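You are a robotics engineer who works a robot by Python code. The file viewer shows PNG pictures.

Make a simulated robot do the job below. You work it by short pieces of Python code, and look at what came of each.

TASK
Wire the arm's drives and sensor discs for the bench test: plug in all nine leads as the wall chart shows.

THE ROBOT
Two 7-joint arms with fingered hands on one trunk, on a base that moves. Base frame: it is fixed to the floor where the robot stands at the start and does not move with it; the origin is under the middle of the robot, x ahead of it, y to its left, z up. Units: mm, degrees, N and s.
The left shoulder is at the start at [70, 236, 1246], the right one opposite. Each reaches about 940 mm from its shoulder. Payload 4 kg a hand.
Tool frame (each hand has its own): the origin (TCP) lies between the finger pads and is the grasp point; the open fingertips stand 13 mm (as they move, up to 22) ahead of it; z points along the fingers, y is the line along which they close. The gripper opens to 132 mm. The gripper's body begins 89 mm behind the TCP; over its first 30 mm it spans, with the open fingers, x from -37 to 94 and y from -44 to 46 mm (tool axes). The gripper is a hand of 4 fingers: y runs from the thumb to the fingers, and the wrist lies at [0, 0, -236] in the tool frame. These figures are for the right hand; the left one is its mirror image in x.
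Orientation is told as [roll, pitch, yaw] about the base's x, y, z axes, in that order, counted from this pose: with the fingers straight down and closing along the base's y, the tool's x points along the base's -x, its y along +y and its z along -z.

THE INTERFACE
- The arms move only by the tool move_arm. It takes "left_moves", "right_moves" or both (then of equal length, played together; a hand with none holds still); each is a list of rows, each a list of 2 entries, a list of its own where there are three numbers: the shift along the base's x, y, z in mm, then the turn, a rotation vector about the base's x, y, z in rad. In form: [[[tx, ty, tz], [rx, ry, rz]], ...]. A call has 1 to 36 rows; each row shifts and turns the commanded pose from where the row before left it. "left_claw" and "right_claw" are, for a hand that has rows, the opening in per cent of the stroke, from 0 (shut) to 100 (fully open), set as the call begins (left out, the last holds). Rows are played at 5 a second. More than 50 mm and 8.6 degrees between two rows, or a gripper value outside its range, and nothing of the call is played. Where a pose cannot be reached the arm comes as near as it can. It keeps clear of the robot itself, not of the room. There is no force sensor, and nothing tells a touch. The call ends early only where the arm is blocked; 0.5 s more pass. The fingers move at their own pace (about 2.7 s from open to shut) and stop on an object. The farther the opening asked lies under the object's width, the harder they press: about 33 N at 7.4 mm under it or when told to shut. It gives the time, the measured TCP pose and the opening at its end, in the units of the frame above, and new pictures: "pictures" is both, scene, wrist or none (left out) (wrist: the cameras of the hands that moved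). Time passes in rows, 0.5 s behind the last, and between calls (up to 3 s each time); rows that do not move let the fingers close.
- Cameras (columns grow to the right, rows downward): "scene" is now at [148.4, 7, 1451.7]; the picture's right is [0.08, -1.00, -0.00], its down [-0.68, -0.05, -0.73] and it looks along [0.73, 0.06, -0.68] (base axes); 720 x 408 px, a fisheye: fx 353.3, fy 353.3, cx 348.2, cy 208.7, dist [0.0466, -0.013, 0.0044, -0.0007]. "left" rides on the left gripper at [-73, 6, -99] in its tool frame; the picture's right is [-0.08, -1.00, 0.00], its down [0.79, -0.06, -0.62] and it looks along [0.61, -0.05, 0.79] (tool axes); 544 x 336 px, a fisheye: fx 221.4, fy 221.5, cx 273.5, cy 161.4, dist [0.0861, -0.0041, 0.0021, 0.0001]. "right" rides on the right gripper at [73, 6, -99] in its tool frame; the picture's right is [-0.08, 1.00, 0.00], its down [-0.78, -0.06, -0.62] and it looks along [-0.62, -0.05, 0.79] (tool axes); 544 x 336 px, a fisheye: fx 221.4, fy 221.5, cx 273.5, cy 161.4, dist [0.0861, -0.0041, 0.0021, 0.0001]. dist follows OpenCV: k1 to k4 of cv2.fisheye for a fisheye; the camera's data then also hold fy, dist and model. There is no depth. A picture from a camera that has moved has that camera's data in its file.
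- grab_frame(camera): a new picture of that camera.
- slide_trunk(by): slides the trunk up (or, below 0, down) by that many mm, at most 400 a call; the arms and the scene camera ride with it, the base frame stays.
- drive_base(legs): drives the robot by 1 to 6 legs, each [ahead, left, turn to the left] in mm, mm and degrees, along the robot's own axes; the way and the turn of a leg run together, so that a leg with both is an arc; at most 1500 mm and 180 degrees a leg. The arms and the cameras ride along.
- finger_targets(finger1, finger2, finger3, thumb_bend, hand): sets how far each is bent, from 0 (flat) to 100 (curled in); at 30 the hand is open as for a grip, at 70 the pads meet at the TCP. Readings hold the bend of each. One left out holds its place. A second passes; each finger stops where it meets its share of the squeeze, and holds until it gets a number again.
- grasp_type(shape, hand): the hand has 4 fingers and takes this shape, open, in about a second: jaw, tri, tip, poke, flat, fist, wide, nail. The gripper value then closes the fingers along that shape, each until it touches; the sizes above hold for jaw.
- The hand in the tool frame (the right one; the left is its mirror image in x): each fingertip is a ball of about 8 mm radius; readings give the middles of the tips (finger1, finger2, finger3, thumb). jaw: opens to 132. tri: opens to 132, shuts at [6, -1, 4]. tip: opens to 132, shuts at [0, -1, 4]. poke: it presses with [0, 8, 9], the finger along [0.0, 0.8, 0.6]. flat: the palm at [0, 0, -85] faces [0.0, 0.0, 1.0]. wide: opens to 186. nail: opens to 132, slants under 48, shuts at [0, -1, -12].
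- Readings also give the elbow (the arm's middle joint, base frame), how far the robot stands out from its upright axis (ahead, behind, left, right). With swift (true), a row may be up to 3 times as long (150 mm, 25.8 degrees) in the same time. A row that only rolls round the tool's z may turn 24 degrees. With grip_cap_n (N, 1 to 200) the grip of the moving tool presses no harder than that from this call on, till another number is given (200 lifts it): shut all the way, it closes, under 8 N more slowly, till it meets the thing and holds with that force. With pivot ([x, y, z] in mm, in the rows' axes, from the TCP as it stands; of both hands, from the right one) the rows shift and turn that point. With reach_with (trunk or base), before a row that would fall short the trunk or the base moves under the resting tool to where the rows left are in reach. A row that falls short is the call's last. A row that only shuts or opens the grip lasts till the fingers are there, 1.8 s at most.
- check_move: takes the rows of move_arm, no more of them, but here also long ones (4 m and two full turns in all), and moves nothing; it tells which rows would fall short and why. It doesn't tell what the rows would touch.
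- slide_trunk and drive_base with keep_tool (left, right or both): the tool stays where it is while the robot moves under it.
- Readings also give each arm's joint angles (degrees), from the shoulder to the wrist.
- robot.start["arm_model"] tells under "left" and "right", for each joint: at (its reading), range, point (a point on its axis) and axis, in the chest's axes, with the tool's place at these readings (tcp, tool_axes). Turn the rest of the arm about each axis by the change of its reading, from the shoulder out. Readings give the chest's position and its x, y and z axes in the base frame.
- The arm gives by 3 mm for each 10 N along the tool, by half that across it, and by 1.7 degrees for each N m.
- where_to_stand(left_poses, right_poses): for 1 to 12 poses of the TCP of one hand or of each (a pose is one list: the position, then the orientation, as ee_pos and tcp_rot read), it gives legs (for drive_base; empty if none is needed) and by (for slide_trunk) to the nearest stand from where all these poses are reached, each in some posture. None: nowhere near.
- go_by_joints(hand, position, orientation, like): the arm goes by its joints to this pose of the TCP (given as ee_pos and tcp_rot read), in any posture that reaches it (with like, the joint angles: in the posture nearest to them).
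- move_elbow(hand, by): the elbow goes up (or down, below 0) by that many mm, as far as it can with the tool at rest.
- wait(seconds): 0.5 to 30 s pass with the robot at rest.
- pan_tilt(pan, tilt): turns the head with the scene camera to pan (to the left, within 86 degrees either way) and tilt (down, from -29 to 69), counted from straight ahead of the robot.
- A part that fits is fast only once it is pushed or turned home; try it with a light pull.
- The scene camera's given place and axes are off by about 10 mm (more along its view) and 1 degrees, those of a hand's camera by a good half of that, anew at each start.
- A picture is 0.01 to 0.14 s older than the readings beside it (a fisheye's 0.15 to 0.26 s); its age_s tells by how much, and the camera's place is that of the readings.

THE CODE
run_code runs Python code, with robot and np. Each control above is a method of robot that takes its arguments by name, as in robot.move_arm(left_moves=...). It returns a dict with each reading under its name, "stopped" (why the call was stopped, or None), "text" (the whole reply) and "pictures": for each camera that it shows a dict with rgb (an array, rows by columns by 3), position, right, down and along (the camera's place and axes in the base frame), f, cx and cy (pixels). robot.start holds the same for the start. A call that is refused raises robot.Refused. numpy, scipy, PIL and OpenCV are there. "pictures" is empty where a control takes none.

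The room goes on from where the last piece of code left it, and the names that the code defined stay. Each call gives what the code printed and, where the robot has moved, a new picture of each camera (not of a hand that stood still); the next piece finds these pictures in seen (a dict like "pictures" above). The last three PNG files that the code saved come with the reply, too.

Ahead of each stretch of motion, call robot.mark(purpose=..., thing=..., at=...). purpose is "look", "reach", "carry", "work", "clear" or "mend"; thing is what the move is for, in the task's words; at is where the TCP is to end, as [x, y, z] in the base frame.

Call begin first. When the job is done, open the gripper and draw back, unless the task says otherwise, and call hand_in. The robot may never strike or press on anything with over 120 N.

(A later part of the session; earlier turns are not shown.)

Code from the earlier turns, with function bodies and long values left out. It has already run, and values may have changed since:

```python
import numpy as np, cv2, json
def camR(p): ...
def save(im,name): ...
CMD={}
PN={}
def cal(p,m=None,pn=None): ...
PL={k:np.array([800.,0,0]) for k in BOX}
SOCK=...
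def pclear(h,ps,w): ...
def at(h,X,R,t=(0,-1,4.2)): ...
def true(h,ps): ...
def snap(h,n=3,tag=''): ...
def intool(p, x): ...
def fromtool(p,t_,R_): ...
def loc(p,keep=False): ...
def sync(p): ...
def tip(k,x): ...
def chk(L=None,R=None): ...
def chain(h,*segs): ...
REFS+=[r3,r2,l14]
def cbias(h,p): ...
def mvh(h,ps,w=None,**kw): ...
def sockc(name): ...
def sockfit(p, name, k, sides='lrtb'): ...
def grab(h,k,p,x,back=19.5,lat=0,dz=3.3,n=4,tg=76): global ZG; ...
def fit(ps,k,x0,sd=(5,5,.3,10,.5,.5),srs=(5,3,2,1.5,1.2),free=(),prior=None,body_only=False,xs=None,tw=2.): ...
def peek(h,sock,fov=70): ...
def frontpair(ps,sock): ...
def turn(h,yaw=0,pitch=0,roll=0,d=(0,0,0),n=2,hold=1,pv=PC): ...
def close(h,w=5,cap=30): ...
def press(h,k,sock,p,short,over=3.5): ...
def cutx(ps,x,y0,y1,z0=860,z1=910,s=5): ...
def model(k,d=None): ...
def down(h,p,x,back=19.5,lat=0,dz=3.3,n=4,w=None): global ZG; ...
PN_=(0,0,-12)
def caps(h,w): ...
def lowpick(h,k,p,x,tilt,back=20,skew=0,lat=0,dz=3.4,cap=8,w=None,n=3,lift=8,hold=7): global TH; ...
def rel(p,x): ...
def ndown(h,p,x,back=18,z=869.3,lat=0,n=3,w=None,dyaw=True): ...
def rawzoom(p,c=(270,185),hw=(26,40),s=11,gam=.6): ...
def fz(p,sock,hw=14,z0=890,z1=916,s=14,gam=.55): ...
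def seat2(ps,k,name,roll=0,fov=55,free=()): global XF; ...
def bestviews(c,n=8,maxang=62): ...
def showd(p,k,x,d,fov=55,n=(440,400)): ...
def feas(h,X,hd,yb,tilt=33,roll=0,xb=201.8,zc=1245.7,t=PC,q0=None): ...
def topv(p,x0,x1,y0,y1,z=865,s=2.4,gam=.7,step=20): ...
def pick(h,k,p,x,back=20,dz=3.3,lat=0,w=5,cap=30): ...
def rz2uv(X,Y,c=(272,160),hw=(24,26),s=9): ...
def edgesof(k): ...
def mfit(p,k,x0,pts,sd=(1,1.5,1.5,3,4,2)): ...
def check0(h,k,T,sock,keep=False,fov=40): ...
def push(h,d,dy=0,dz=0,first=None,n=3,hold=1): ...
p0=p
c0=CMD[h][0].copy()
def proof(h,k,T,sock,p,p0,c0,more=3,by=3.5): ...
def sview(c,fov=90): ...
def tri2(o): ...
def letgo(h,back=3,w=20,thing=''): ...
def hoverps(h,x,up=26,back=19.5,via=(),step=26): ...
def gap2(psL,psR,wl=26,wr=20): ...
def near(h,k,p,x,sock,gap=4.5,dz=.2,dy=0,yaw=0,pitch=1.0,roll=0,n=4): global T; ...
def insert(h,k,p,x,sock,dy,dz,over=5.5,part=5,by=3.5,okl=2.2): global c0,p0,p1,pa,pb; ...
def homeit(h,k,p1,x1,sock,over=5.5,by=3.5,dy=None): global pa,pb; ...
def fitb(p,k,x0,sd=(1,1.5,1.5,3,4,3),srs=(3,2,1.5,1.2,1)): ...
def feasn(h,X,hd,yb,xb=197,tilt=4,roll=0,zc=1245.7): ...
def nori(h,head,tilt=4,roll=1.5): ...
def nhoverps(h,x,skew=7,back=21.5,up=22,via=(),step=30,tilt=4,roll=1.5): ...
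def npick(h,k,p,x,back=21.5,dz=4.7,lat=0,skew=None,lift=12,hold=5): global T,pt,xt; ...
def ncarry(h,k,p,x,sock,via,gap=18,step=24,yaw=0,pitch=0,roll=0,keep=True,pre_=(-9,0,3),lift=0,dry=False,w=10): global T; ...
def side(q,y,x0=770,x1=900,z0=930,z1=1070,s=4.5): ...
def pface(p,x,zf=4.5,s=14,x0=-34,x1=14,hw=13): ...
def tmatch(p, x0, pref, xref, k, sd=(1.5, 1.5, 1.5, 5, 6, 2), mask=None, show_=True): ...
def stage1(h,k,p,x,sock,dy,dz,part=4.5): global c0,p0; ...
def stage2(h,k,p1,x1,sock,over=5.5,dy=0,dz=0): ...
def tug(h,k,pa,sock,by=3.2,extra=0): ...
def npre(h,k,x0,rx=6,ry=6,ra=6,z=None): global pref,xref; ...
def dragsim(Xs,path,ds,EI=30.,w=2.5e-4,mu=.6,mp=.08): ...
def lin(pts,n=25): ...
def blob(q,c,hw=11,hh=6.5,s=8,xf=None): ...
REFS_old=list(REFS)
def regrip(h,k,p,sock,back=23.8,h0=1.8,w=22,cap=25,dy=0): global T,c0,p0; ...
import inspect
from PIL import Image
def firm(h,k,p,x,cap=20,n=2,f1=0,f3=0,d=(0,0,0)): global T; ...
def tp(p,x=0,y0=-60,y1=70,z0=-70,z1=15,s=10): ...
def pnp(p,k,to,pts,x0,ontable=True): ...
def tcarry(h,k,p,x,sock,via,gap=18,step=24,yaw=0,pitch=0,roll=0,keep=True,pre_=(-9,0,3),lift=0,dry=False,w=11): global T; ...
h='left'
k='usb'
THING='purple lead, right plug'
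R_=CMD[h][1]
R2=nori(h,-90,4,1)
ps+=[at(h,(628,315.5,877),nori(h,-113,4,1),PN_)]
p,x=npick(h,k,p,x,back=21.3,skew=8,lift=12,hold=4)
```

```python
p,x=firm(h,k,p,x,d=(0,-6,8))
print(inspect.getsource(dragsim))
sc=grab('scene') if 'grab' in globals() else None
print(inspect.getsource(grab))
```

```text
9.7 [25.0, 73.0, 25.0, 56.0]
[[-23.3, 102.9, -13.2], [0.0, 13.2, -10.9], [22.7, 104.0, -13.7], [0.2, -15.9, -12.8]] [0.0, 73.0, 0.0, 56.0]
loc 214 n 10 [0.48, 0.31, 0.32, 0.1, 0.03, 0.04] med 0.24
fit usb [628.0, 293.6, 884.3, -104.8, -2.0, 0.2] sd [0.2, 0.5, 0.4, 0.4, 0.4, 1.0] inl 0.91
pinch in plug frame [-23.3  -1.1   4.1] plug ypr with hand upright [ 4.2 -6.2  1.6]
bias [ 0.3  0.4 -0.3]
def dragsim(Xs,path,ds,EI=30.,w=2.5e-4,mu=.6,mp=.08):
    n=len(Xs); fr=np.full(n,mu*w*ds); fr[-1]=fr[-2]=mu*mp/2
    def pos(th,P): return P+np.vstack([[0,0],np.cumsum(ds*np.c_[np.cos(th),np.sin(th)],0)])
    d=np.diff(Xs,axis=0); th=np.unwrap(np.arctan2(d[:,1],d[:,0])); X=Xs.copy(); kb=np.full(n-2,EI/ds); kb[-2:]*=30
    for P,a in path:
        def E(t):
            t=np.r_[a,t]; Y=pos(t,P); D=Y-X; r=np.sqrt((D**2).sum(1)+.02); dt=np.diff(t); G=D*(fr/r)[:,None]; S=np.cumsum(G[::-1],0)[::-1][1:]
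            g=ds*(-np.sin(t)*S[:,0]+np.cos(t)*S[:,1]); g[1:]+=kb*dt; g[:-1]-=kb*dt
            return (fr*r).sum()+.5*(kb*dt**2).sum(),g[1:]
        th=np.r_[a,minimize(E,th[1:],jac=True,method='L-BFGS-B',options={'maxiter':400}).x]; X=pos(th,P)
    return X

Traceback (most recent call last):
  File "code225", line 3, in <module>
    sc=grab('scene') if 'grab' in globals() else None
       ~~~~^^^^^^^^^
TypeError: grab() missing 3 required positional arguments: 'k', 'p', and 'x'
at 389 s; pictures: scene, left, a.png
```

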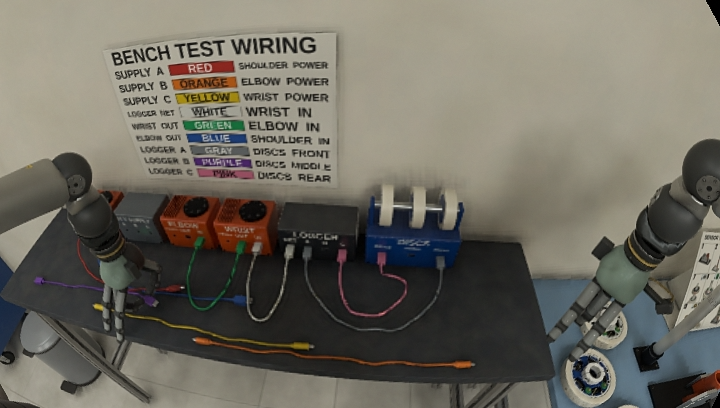

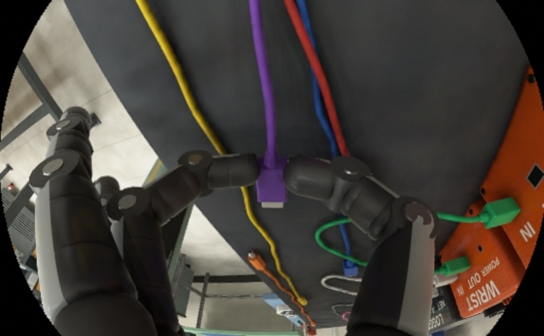

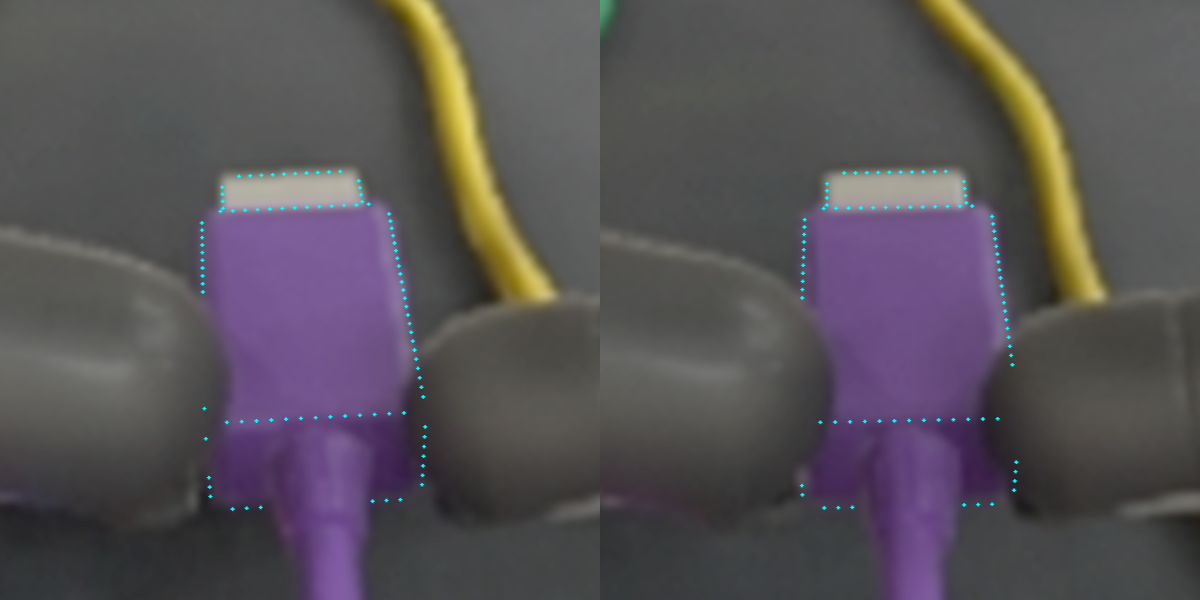

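```python
print(len(REFS), 'REFS_old' in globals() and len(REFS_old), PL)
via=[((622,240,915),-95,8),((618,40,945),-90,14),((620,-140,985),-88,20),((648,-300,1030),-80,24)]
ps=chain(h,([at(h,v[0],nori(h,v[1],*v[2:]),PN_) for v in via],30)); print(len(ps)); pclear(h,true(h,ps),10)
print(gap2(true(h,ps),[CMD['right']])[-6:], chk(ps))
```

```text
26 25 {'sh': array([797.5,  -0.2,  -0. ]), 'su': array([797.7,   0.1,  -0. ]), 'el': array([798. ,   0.1,  -0. ]), 'wr': array([798.4,  -0. ,  -0. ]), 'lo': array([798.6,   0.1,  -0. ]), 'di': array([800.6,  -0.1,  -0. ]), 'wall': array([893.2,   0.1,   0. ])}
22
clear (box,table) {'thumb': (92.7, 28.4), 'finger': (155.0, 29.6), 'rear': (186.0, 29.6), 'front': (191.7, 33.9), 'cam': (123.5, 105.7), 'palm': (128.1, 110.4)}
[203. 173. 143. 113.  84.  58.] True
at 389 s; pictures: scene
```

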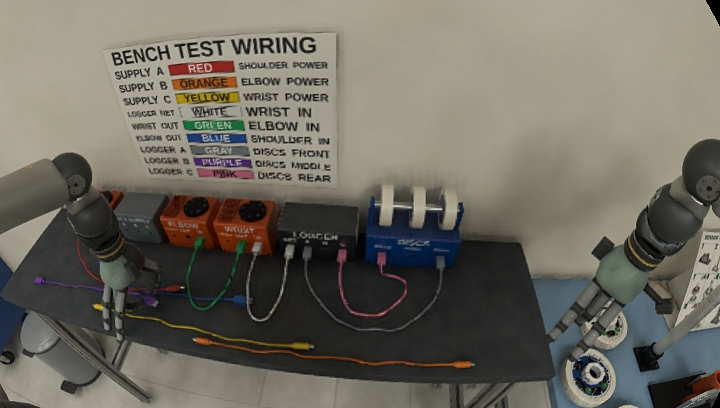

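```python
T=intool(p,x)
via=[((622,240,915),-95,8),((618,40,945),-90,14),((620,-140,985),-88,20),((642,-275,1022),-80,23)]
ps=chain(h,([at(h,v[0],nori(h,v[1],*v[2:]),PN_) for v in via],30))
robot.mark(purpose='carry',thing=THING+' to DISCS MIDDLE',at=[755,-212,892]); mvh(h,ps)
def scene(y0=170,y1=400,x0=0,x1=560,f=2.5,name='c.png'):
    sc=robot.grab_frame(camera='scene')['pictures']['scene']; Image.fromarray(sc['rgb'][y0:y1,x0:x1]).resize((int((x1-x0)*f),int((y1-y0)*f)),Image.LANCZOS).save(name); return sc
sc=scene(150,400,100,520,3.3)
```

```text
t 394.1 stopped None base [196.7, -129.6, 0.1] chest [204.8, -131.4, 1247.6]
left [640.6, -280.9, 1010.8] [1.5, 23.3, 100.7] w 106.7 q [105.4, 8.3, -97.5, 105.4, -58.0, 6.6, 21.5]
 err left [-1.6 -0.8 -0.5] [-0.3 -0.2  0.1] None
at 394 s; pictures: scene, left, c.png
```

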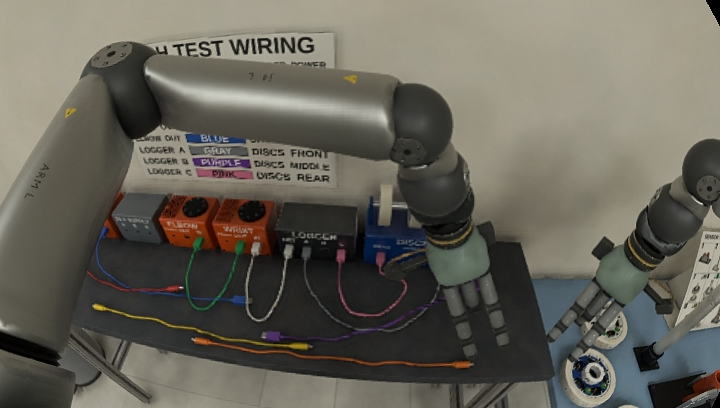

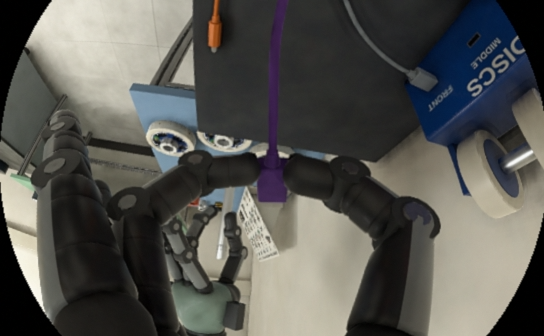

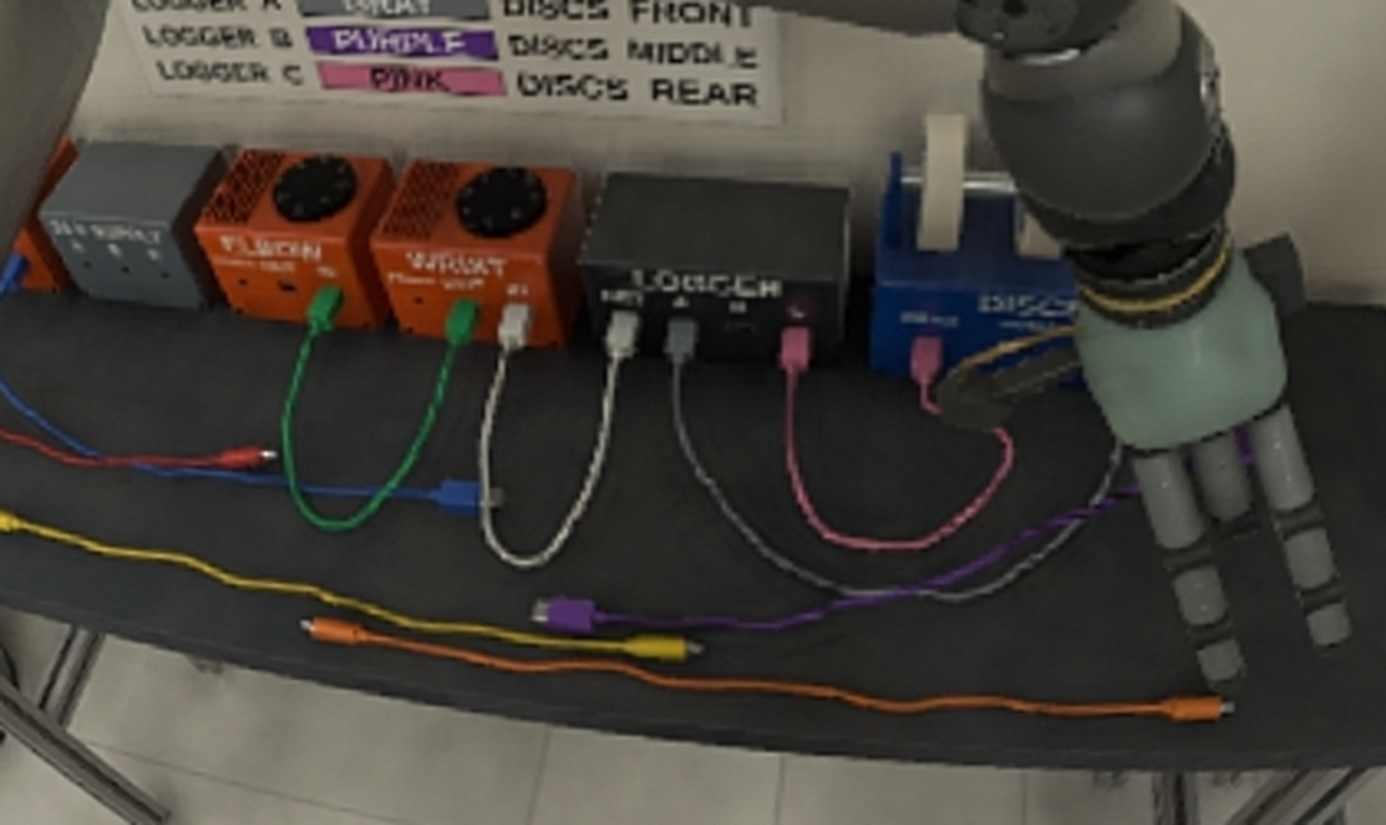

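```python
ps_=snap('scene'); loc(ps_); save(topv(ps_,540,720,-140,160,z=864,s=4.4),'b.png')
p=snap(h); sync(p); cbias(h,p); x=fit([p],k,fromtool(p,*T),sd=(.7,1,1,3,4,3),srs=(2,1.5,1.2,1)); T=rel(p,x)
ncarry(h,k,p,x,'DI_M',via=[((672,-250,975),-50,16),((715,-220,935),-20,11)],gap=16,yaw=-2,pitch=2.3,roll=0,dry=True,pre_=(-10,0,8))
```

```text
no matches
bias [-0.3 -0.2  0.2]
fit usb [648.4, -298.9, 1024.7, -76.7, 15.2, -2.1] sd [0.2, 0.7, 0.3, 0.5, 0.6, 1.1] inl 0.77
pinch in plug frame [-24.1  -1.6   4.2] plug ypr with hand upright [ 2.7 -7.9  0.5]
clear (box,table) {'thumb': (34.8, 33.0), 'finger': (39.6, 33.8), 'rear': (70.0, 30.2), 'front': (25.3, 38.4), 'cam': (125.4, 102.6), 'palm': (23.1, 115.4)}
16 rows; end [  0.   10.3 175.3]
clear (box,table) {'thumb': (10.1, 33.0), 'finger': (14.9, 33.8), 'rear': (45.3, 30.2), 'front': (0.7, 38.4), 'cam': (100.7, 102.6), 'palm': (-1.6, 115.4)}
at 394 s; pictures: scene, b.png
```

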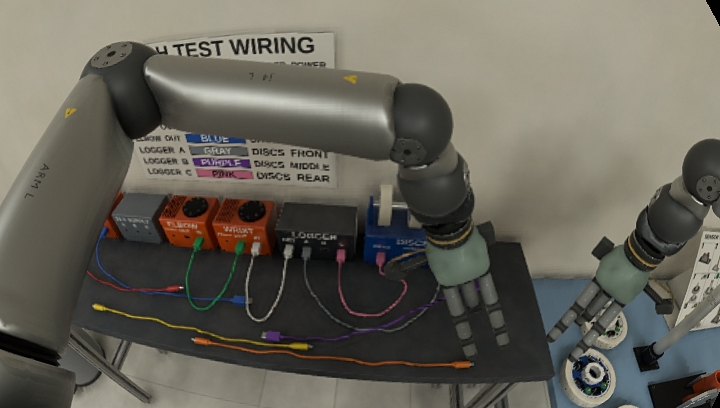

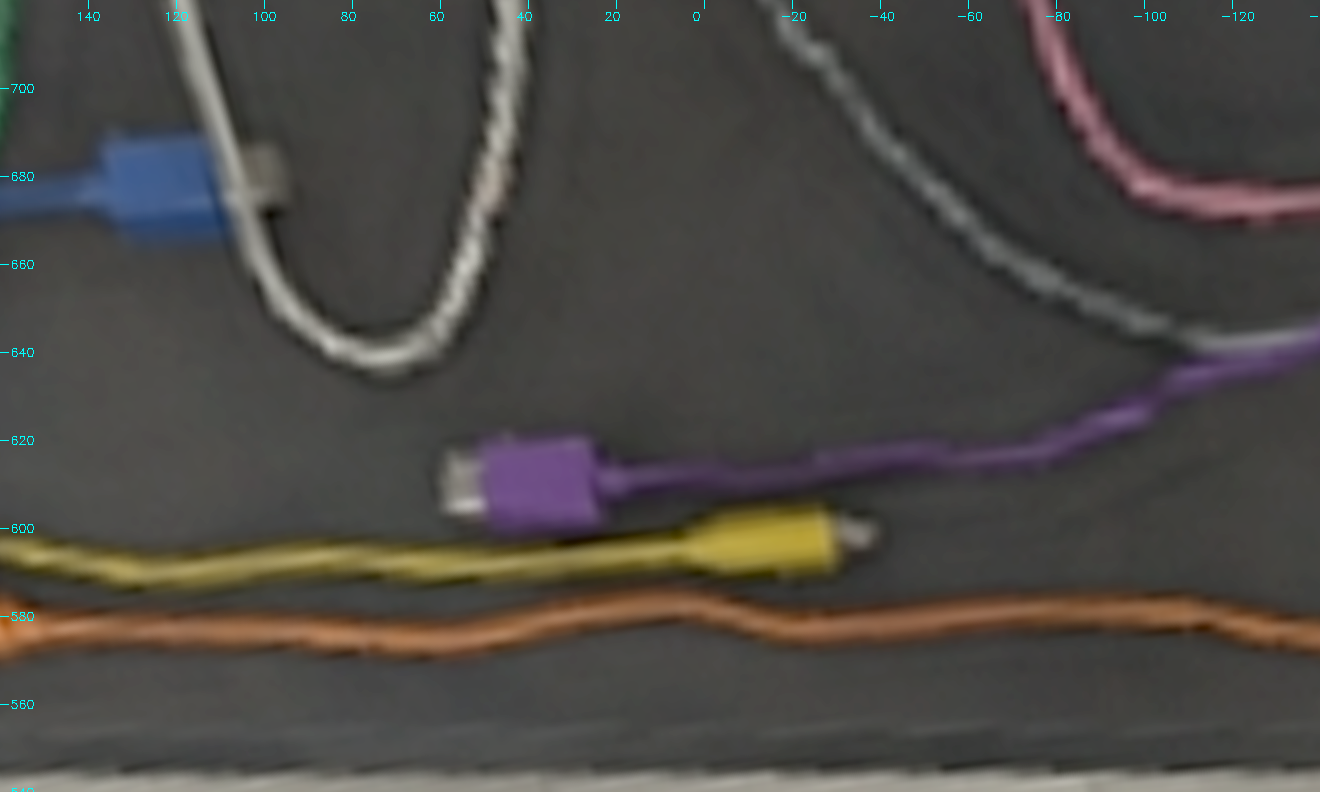

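```python
REFS_keep=list(REFS); print([ (q['id'],q['hand'],np.round(q['position']).tolist()) for q in REFS])
p,x=ncarry(h,k,p,x,'DI_M',via=[((672,-250,975),-50,16),((715,-220,935),-20,11)],gap=16,yaw=-2,pitch=2.0,roll=0,keep=False,pre_=(-10,0,8))
for pn in (None,np.zeros(6)):
    sv=PN.get(p['id']); 
    if pn is not None: PN[p['id']]=pn
    print(blob(p,sockc('DI_M'))[1:]); PN[p['id']]=sv
```

```text
[(8, 'scene', [148.0, 7.0, 1452.0]), (9, 'right', [361.0, -210.0, 1219.0]), (10, 'scene', [350.0, 138.0, 1452.0]), (11, 'right', [563.0, -81.0, 1220.0]), (0, 'left', [692.0, 394.0, 1078.0]), (6, 'left', [639.0, 369.0, 992.0]), (12, 'left', [678.0, 341.0, 920.0]), (18, 'left', [621.0, 138.0, 951.0]), (20, 'left', [630.0, 135.0, 955.0]), (34, 'right', [675.0, 286.0, 962.0]), (31, 'right', [560.0, 242.0, 1220.0]), (33, 'left', [548.0, 622.0, 1066.0]), (39, 'right', [624.0, 243.0, 952.0]), (49, 'right', [622.0, 530.0, 949.0]), (50, 'right', [643.0, 529.0, 948.0]), (54, 'right', [614.0, 462.0, 1012.0]), (83, 'right', [666.0, 597.0, 984.0]), (113, 'left', [568.0, 386.0, 1117.0]), (114, 'right', [628.0, 72.0, 1047.0]), (117, 'right', [622.0, 111.0, 948.0]), (126, 'left', [623.0, 33.0, 950.0]), (133, 'left', [620.0, -129.0, 1011.0]), (148, 'right', [662.0, -156.0, 974.0]), (158, 'left', [669.0, -66.0, 981.0]), (191, 'right', [672.0, -12.0, 980.0]), (202, 'right', [639.0, 0.0, 954.0])]
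clear (box,table) {'thumb': (34.8, 33.2), 'finger': (39.6, 33.9), 'rear': (69.9, 30.5), 'front': (25.2, 38.4), 'cam': (125.0, 103.2), 'palm': (22.6, 115.6)}
16 rows; end [  0.   10.  175.3]
clear (box,table) {'thumb': (10.1, 33.2), 'finger': (14.9, 33.9), 'rear': (45.3, 30.5), 'front': (0.6, 38.4), 'cam': (100.3, 103.2), 'palm': (-2.1, 115.6)}
t 397.6 stopped None base [196.7, -129.6, 0.1] chest [205.2, -132.0, 1242.0]
left [752.9, -213.8, 891.1] [-0.1, 10.2, 175.0] w 106.6 q [98.0, -3.9, -109.2, 78.8, -70.0, 1.4, 78.6]
 err left [-1.1 -1.3  0.2] [ 0.1 -0.3 -0.3] None
loc 217 n 43 [0.29, -1.79, 1.39, 0.11, 0.29, -0.04] med 0.35
fit usb [774.5, -210.4, 898.1, -0.8, 3.6, 0.8] sd [0.5, 0.1, 0.3, 0.4, 0.6, 0.9] inl 0.83
pinch in plug frame [-23.8  -1.1   4.4] plug ypr with hand upright [ 3.9 -6.4  1.2]
hand [ 752.6 -211.2  889.1] tip off socket [-17.4   1.4  -1.3] ypr [-0.8  3.6  0.8]  | unrefitted [-17.1   1.4  -1.9]
(0.9646007418632507, array([ 800.6, -210.6,  898.4]))
(0.9642133712768555, array([ 800.6, -211.6,  901. ]))
at 398 s; pictures: scene, left, a.png
```

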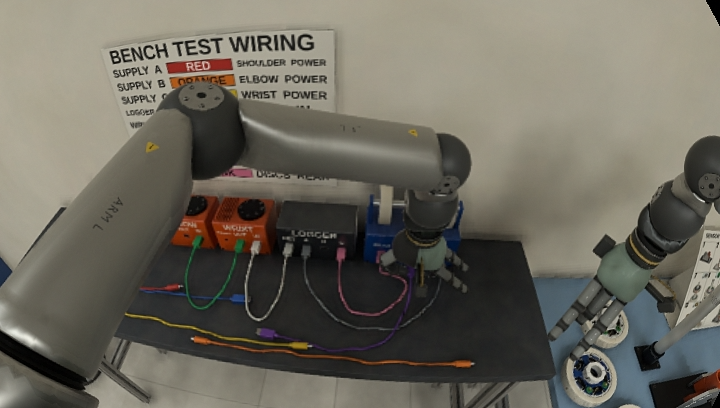

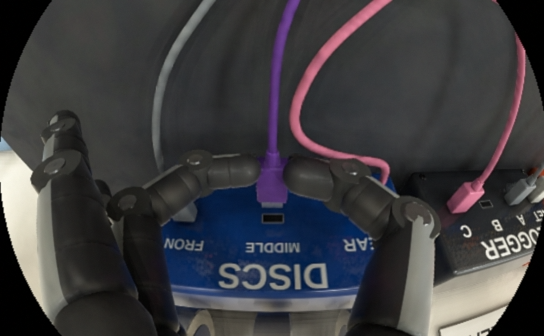

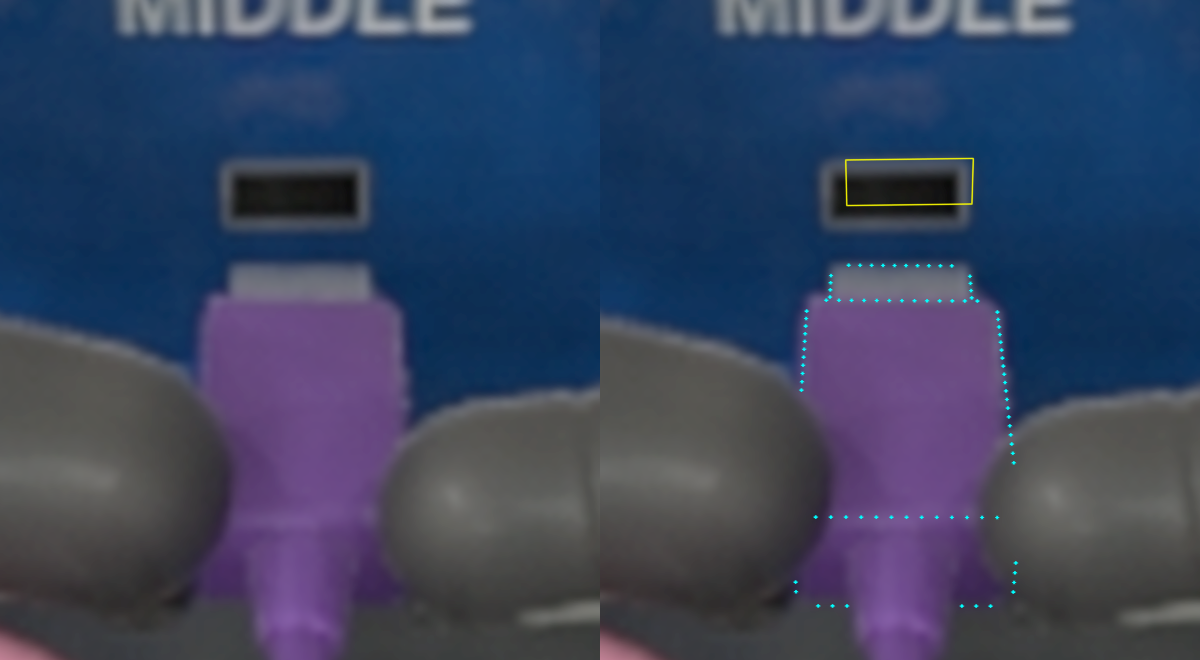

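```python
def regblob(p,sock,zs=899.6):
    PN[p['id']]=np.zeros(6); X=blob(p,sockc(sock))[2]; d=np.r_[0,SOCK[sock]-X[1],zs-X[2]]; PN[p['id']]=np.r_[camR(p).T@d,0,0,0]; sync(p); print('shift',d,blob(p,sockc(sock))[1:])
regblob(p,'DI_M'); REFS[:]=[p]; cbias(h,p)
x=fit([p],k,fromtool(p,*T),sd=(.7,1,1,3,4,3),srs=(1.5,1.2,1)); T=rel(p,x); print(tip(k,x)-sockc('DI_M'))
p,x=near(h,k,p,x,'DI_M',gap=4,dz=-.2,dy=0,yaw=-2,pitch=2.3,roll=0)
save(fz(p,'DI_M',hw=14,z0=886,z1=910,s=20),'b.png'); sockfit(p,'DI_M',k,sides='lrt'); print(cal(p)['position'])
x1=fit([p],k,x,sd=(.6,1,1,2,2,3),srs=(1.5,1.2,1)); print(tip(k,x1)-sockc('DI_M'))
```

```text
shift [ 0.  -0.3 -1.4] (0.9655929207801819, array([ 800.6, -211.8,  899.6]))
bias [-1.1  0.1 -0.8]
fit usb [774.4, -211.6, 899.3, -1.0, 4.1, 0.8] sd [0.5, 0.1, 0.3, 0.4, 0.6, 0.9] inl 0.84
pinch in plug frame [-23.4  -1.    4.3] plug ypr with hand upright [ 4.  -6.1  1.4]
[-17.5   0.2   0. ]
loc 218 n 21 [0.24, 0.36, 0.54, -0.01, -0.11, -0.13] med 0.12
hand [ 766.  -211.3  890.3] tip off socket [-4.   1.  -0.7] ypr [-1.8  2.4 -0.2] tips [[0.0, 13.2, -10.9], [0.2, -15.9, -12.8]]
DI_M edges l 6.35 r -6.15 t 1.85 b -1.15 -> y -211.80 z 900.25
[ 686.  -204.5  971.4]
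fit usb [787.9, -210.5, 899.0, -1.5, 1.1, 0.1] sd [0.4, 0.1, 0.3, 0.4, 0.4, 0.9] inl 0.92
[-4.   1.2 -0.7]
at 399 s; pictures: scene, left, a.png, b.png
```

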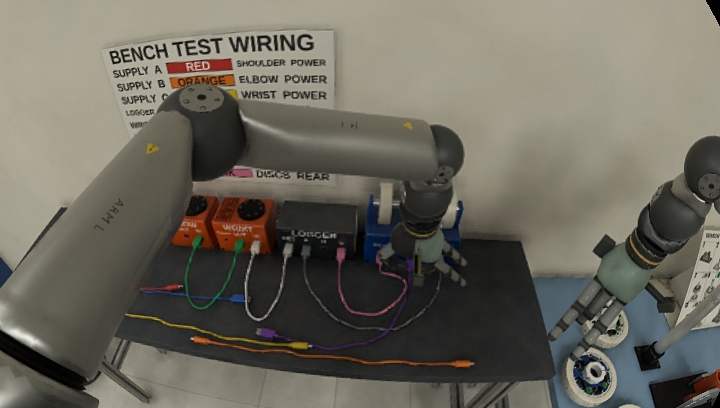

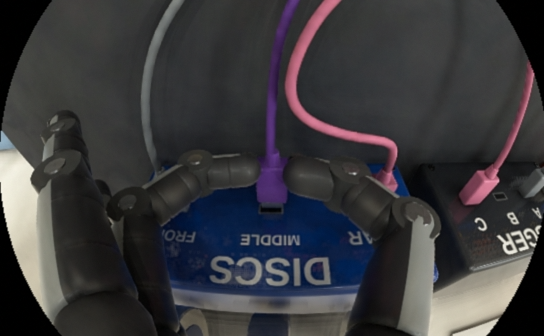

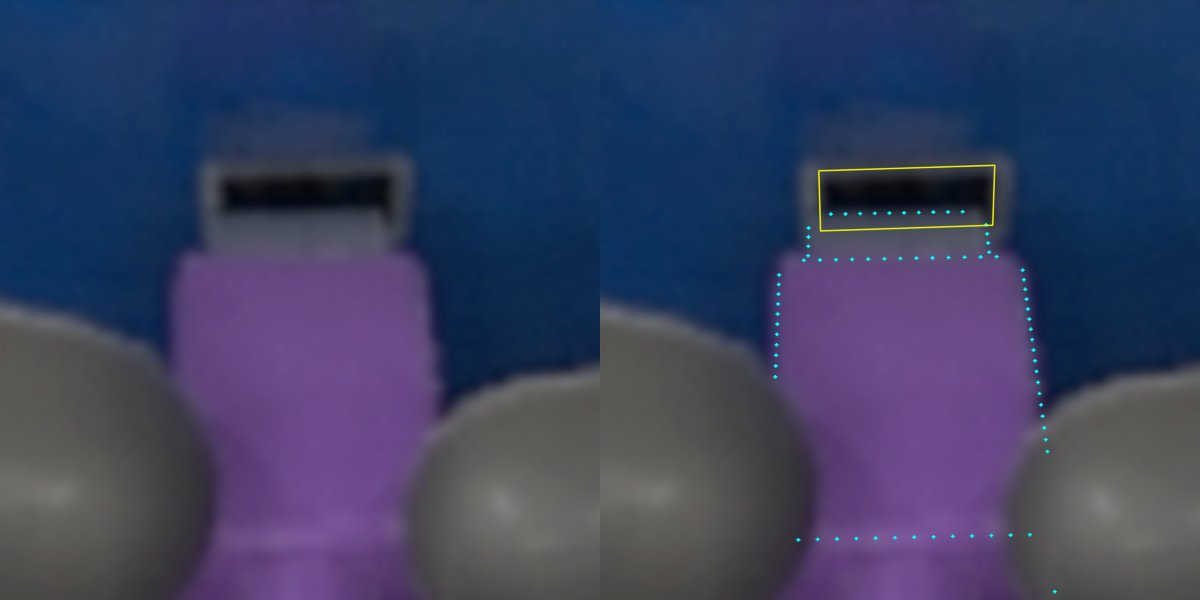

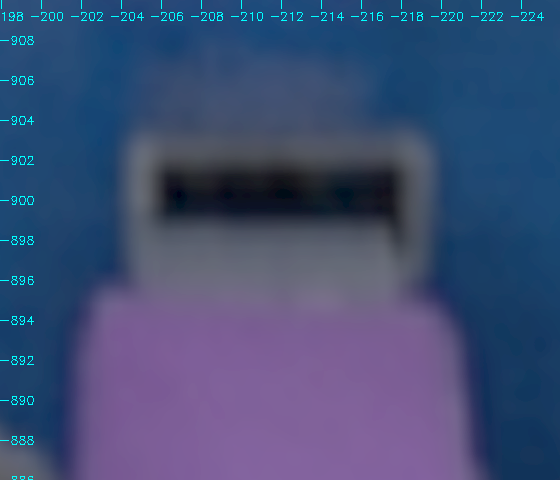

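```python
p1,x1=stage1(h,k,p,x,'DI_M',-1.15,.25,part=4.5)
save(fz(p1,'DI_M',hw=16,z0=886,z1=912,s=20),'b.png')
```

```text
loc 219 n 18 [-0.88, -0.76, 0.23, 0.05, -0.03, -0.0] med 0.08
hand [ 770.7 -213.   891.6] tip off socket [ 0.7 -0.7  0.5] ypr [-1.6  2.3  0.1] tips [[0.0, 13.2, -10.9], [0.2, -15.9, -12.8]]
entered: advanced 4.7 of 8.5 [202.9, -130.5, 1242.2]
at 400 s; pictures: scene, left, a.png, b.png
```

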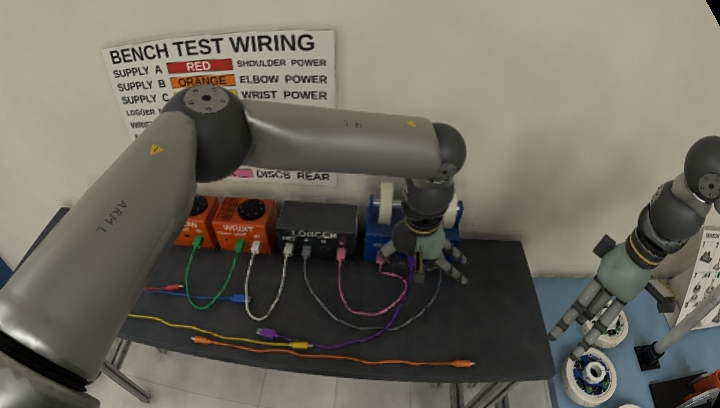

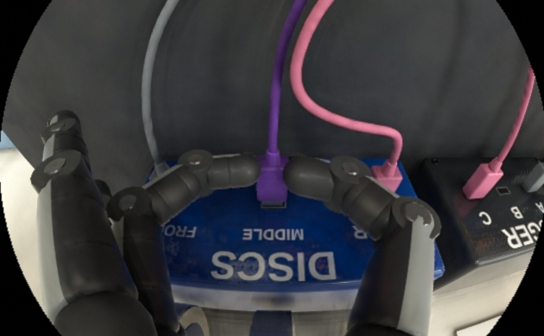

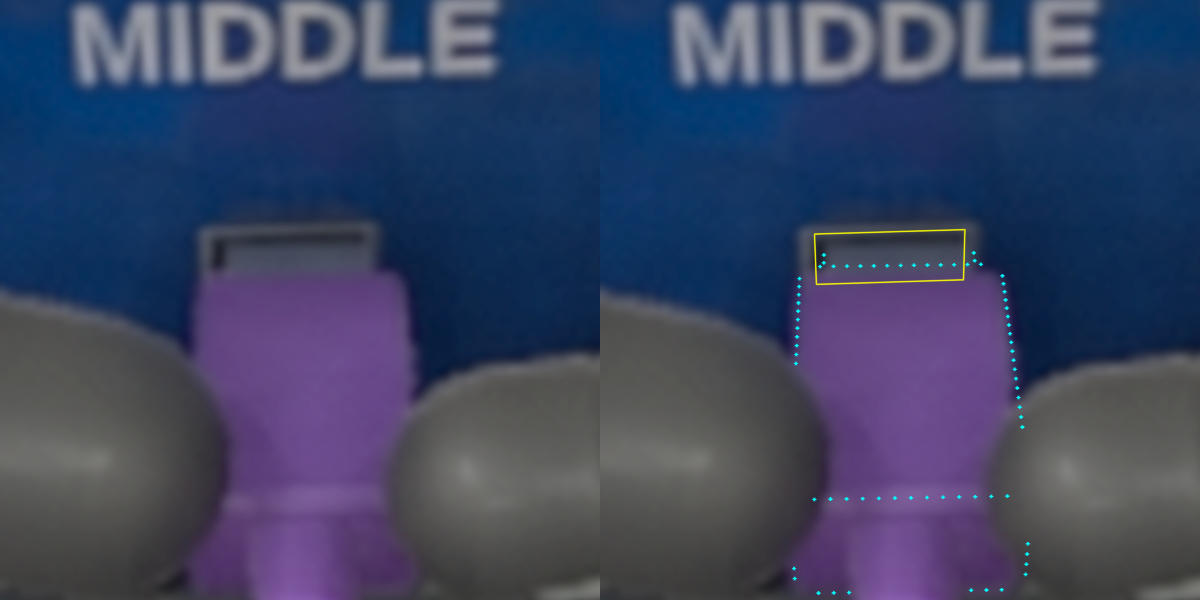

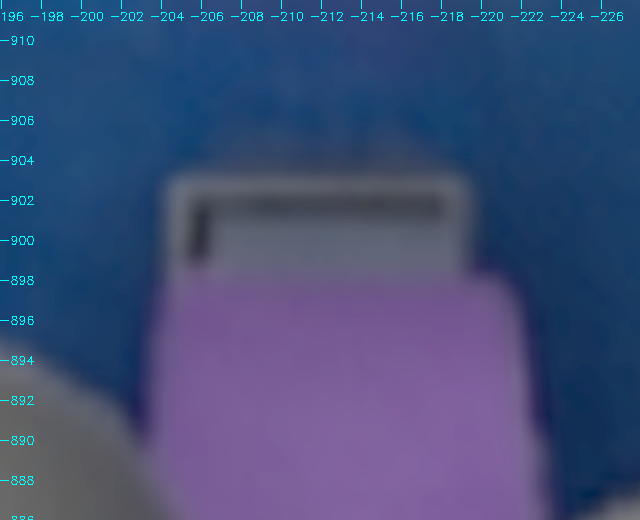

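```python
P,R=CMD[h]; d=np.array([0,.8,.15])
mvh(h,[(P+[-4.6,0,0],R),(P+[-5,0,0]+d,R),(P+[-4.4,0,0]+d,R),(P+[-2.2,0,0]+d,R),(P+d,R),(P+d,R)],quiet=True)
p1,x1=check0(h,k,T,'DI_M',fov=48); print('advanced',p1['P']-p0['P'],'of',CMD[h][0]-c0)
save(fz(p1,'DI_M',hw=16,z0=886,z1=912,s=20),'b.png')
```

```text
loc 220 n 18 [-0.9, -0.24, 0.25, 0.0, -0.02, -0.02] med 0.11
hand [ 772.  -212.4  891.4] tip off socket [ 1.9 -0.1  0.3] ypr [-1.7  2.3  0. ] tips [[-0.5, 11.2, -11.7], [0.2, -15.9, -12.8]]
advanced [ 6.  -1.1  1.1] of [ 8.5 -0.3  0.4]
at 401 s; pictures: scene, a.png, b.png
```

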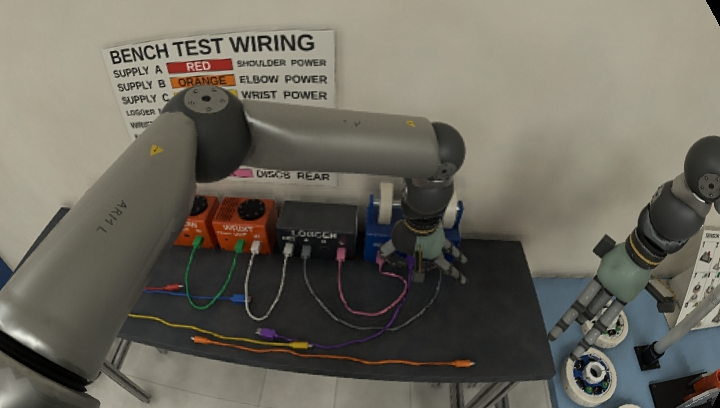

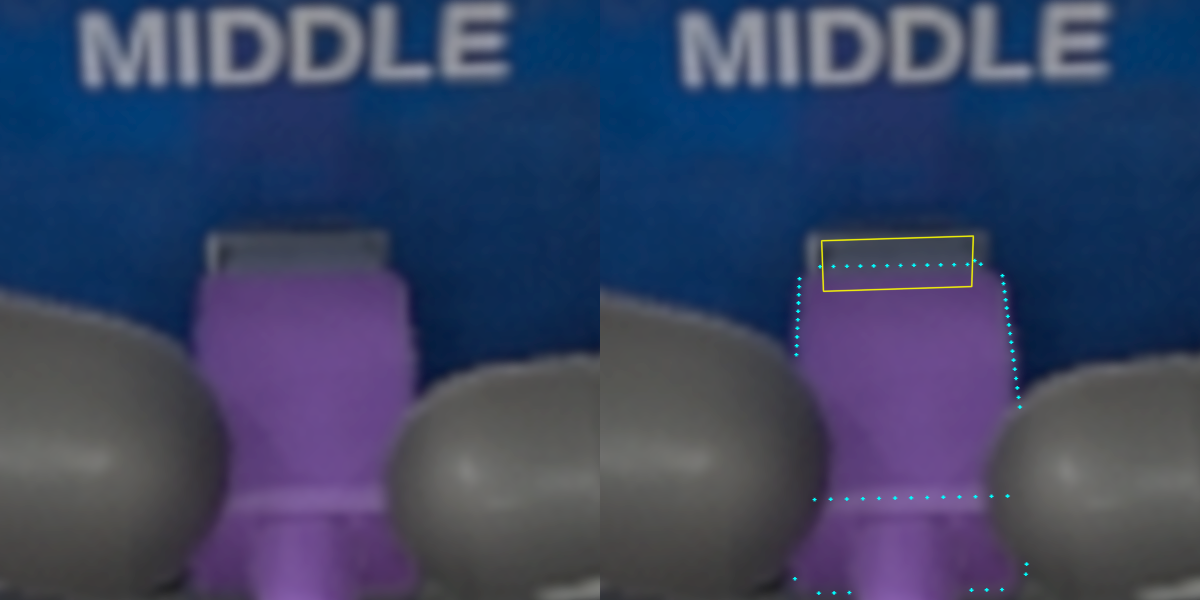

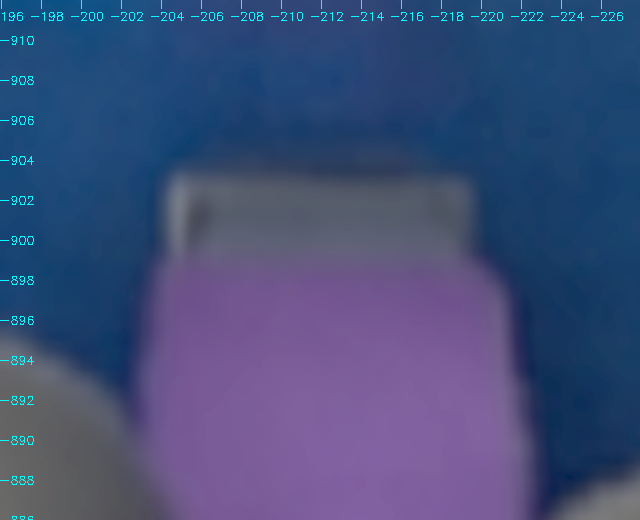

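```python
pa,xa=stage2(h,k,p1,x1,'DI_M',over=6,dy=.2,dz=-.2)
```

```text
loc 221 n 16 [-0.18, -0.62, 0.61, 0.04, 0.1, 0.04] med 0.13
hand [ 779.1 -212.8  892. ] tip off socket [ 9.1 -0.6  0.8] ypr [-1.7  2.1 -0. ] tips [[0.4, 12.2, -11.0], [0.2, -15.9, -12.8]]
pressed: depth 9.1 lag 6.1 [  0.8   8.3 174.4] [  1.    8.6 174.3]
at 403 s; pictures: scene, left, a.png, b.png
```

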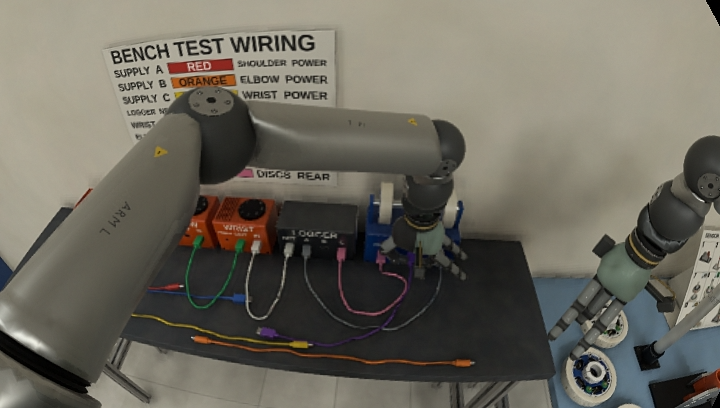

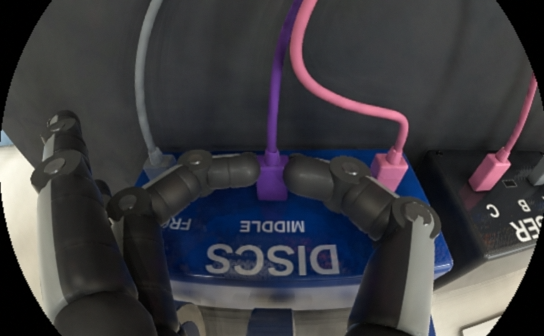

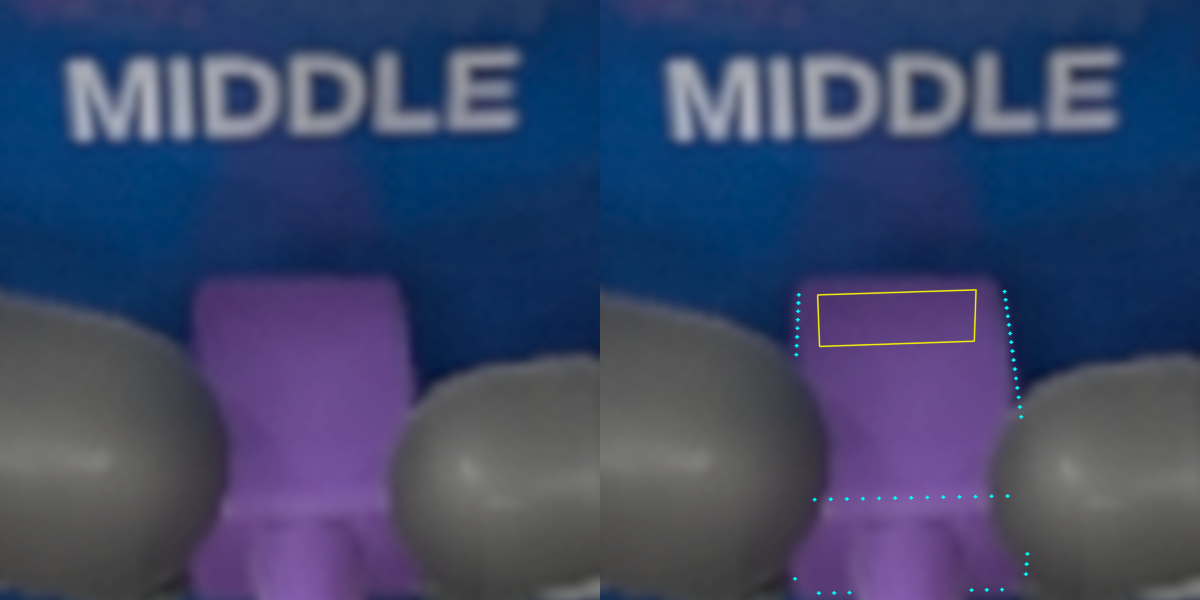

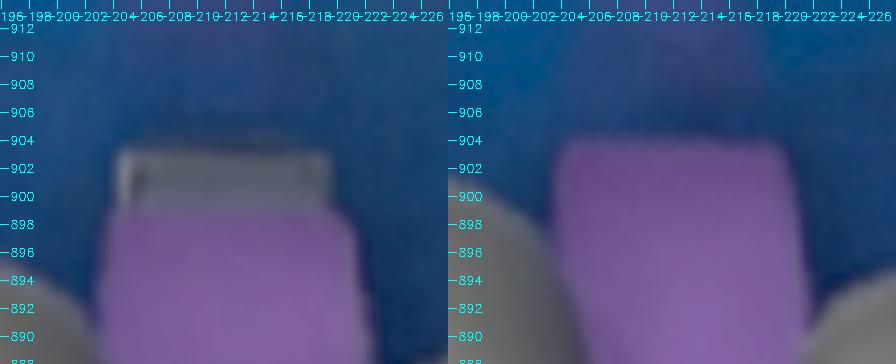

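```python
pb,xb=tug(h,k,pa,'DI_M',by=3.0,extra=1.0)
```

```text
loc 222 n 16 [0.42, 1.43, -0.08, -0.08, 0.01, 0.0] med 0.13
hand [ 778.4 -212.9  891.4] tip off socket [ 8.3 -0.5  0.5] ypr [-1.4  2.6  0. ] tips [[0.4, 12.2, -11.0], [0.2, -15.9, -12.8]]
pull: hand moved -0.7 of -10.1
at 404 s; pictures: scene, a.png, b.png
```

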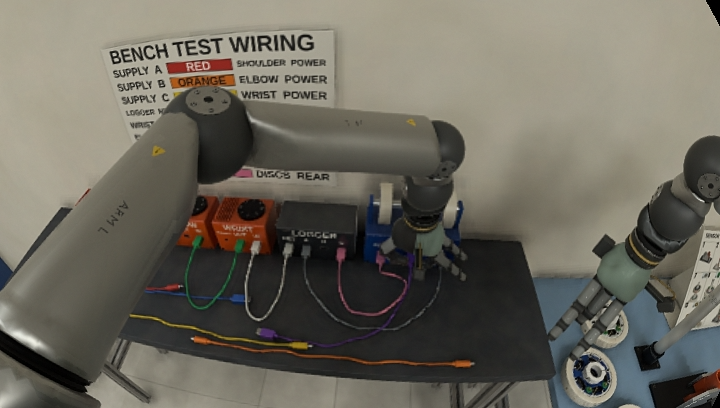

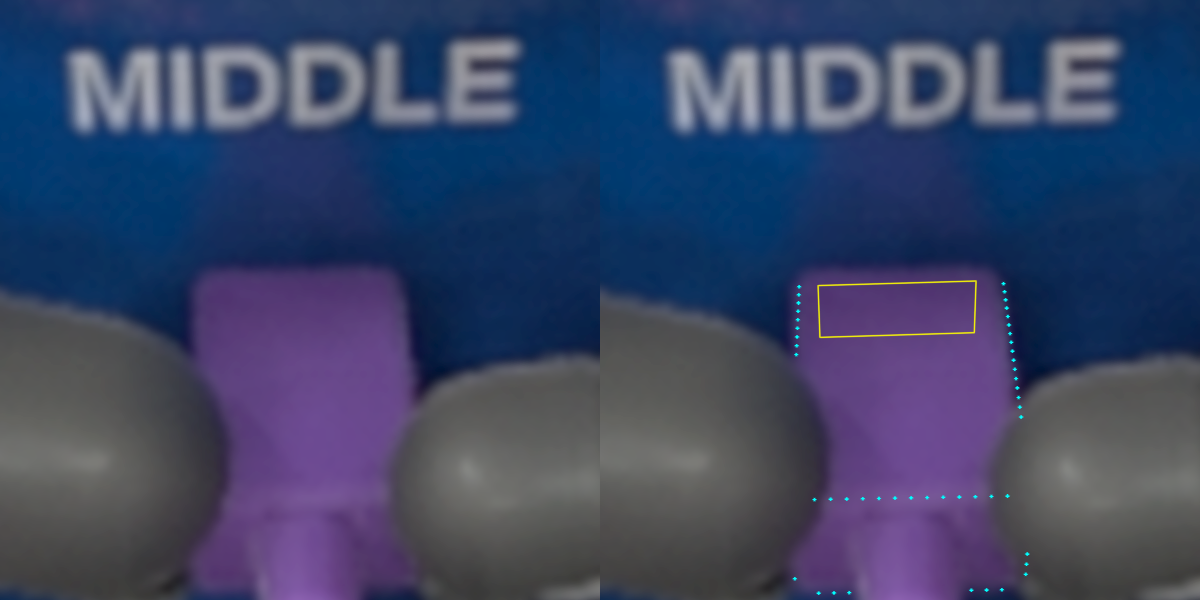

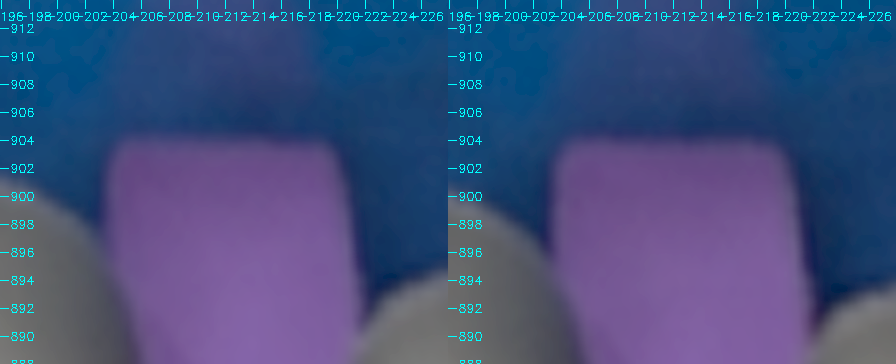

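```python
save(seat2([pb],'usb','DI_R'),'a.png')
letgo(h,2.5,24)
c=CMD[h][0]; ps=chain(h,([(c+[-8,0,12],CMD[h][1]),(c+[-35,4,45],CMD[h][1])],14)); mvh(h,ps,quiet=True)
q=snap(h); loc(q); sync(q); save(np.vstack([seat2([q],'usb',s_) for s_ in ('DI_M','DI_R','DI_F')]),'a.png')
REFS[:]=REFS_keep
ps_=snap('scene'); loc(ps_); save(topv(ps_,540,720,-200,100,z=864,s=4.4),'b.png')
```

```text
fit usb [800.4, -151.1, 899.7, -0.9, 2.1, -0.6] sd [0.5, 0.2, 0.2, 0.8, 1.0, 1.4] inl 0.81
DI_R front of body off socket [-0.3 -0.2 -0.2]
opened to 24.9 [0.0, 68.0, 1.0, 50.0]
loc 223 n 20 [1.09, -0.53, 2.85, 0.08, -0.13, -0.16] med 0.12
fit usb [798.8, -211.9, 900.0, -1.5, -0.9, -0.8] sd [0.4, 0.2, 0.3, 0.6, 1.1, 1.3] inl 0.99
DI_M front of body off socket [-1.8  0.   0.1]
fit usb [799.6, -151.0, 899.8, 1.4, -0.3, 0.2] sd [0.7, 0.3, 0.3, 1.1, 1.7, 1.7] inl 0.68
DI_R front of body off socket [-1.1 -0.1 -0.1]
fit usb [799.2, -272.0, 899.8, -2.6, 0.7, -0.1] sd [0.8, 0.3, 0.3, 1.3, 1.8, 1.9] inl 0.90
DI_F front of body off socket [-1.3  0.1 -0.1]
no matches
at 407 s; pictures: scene, left, a.png, b.png
```

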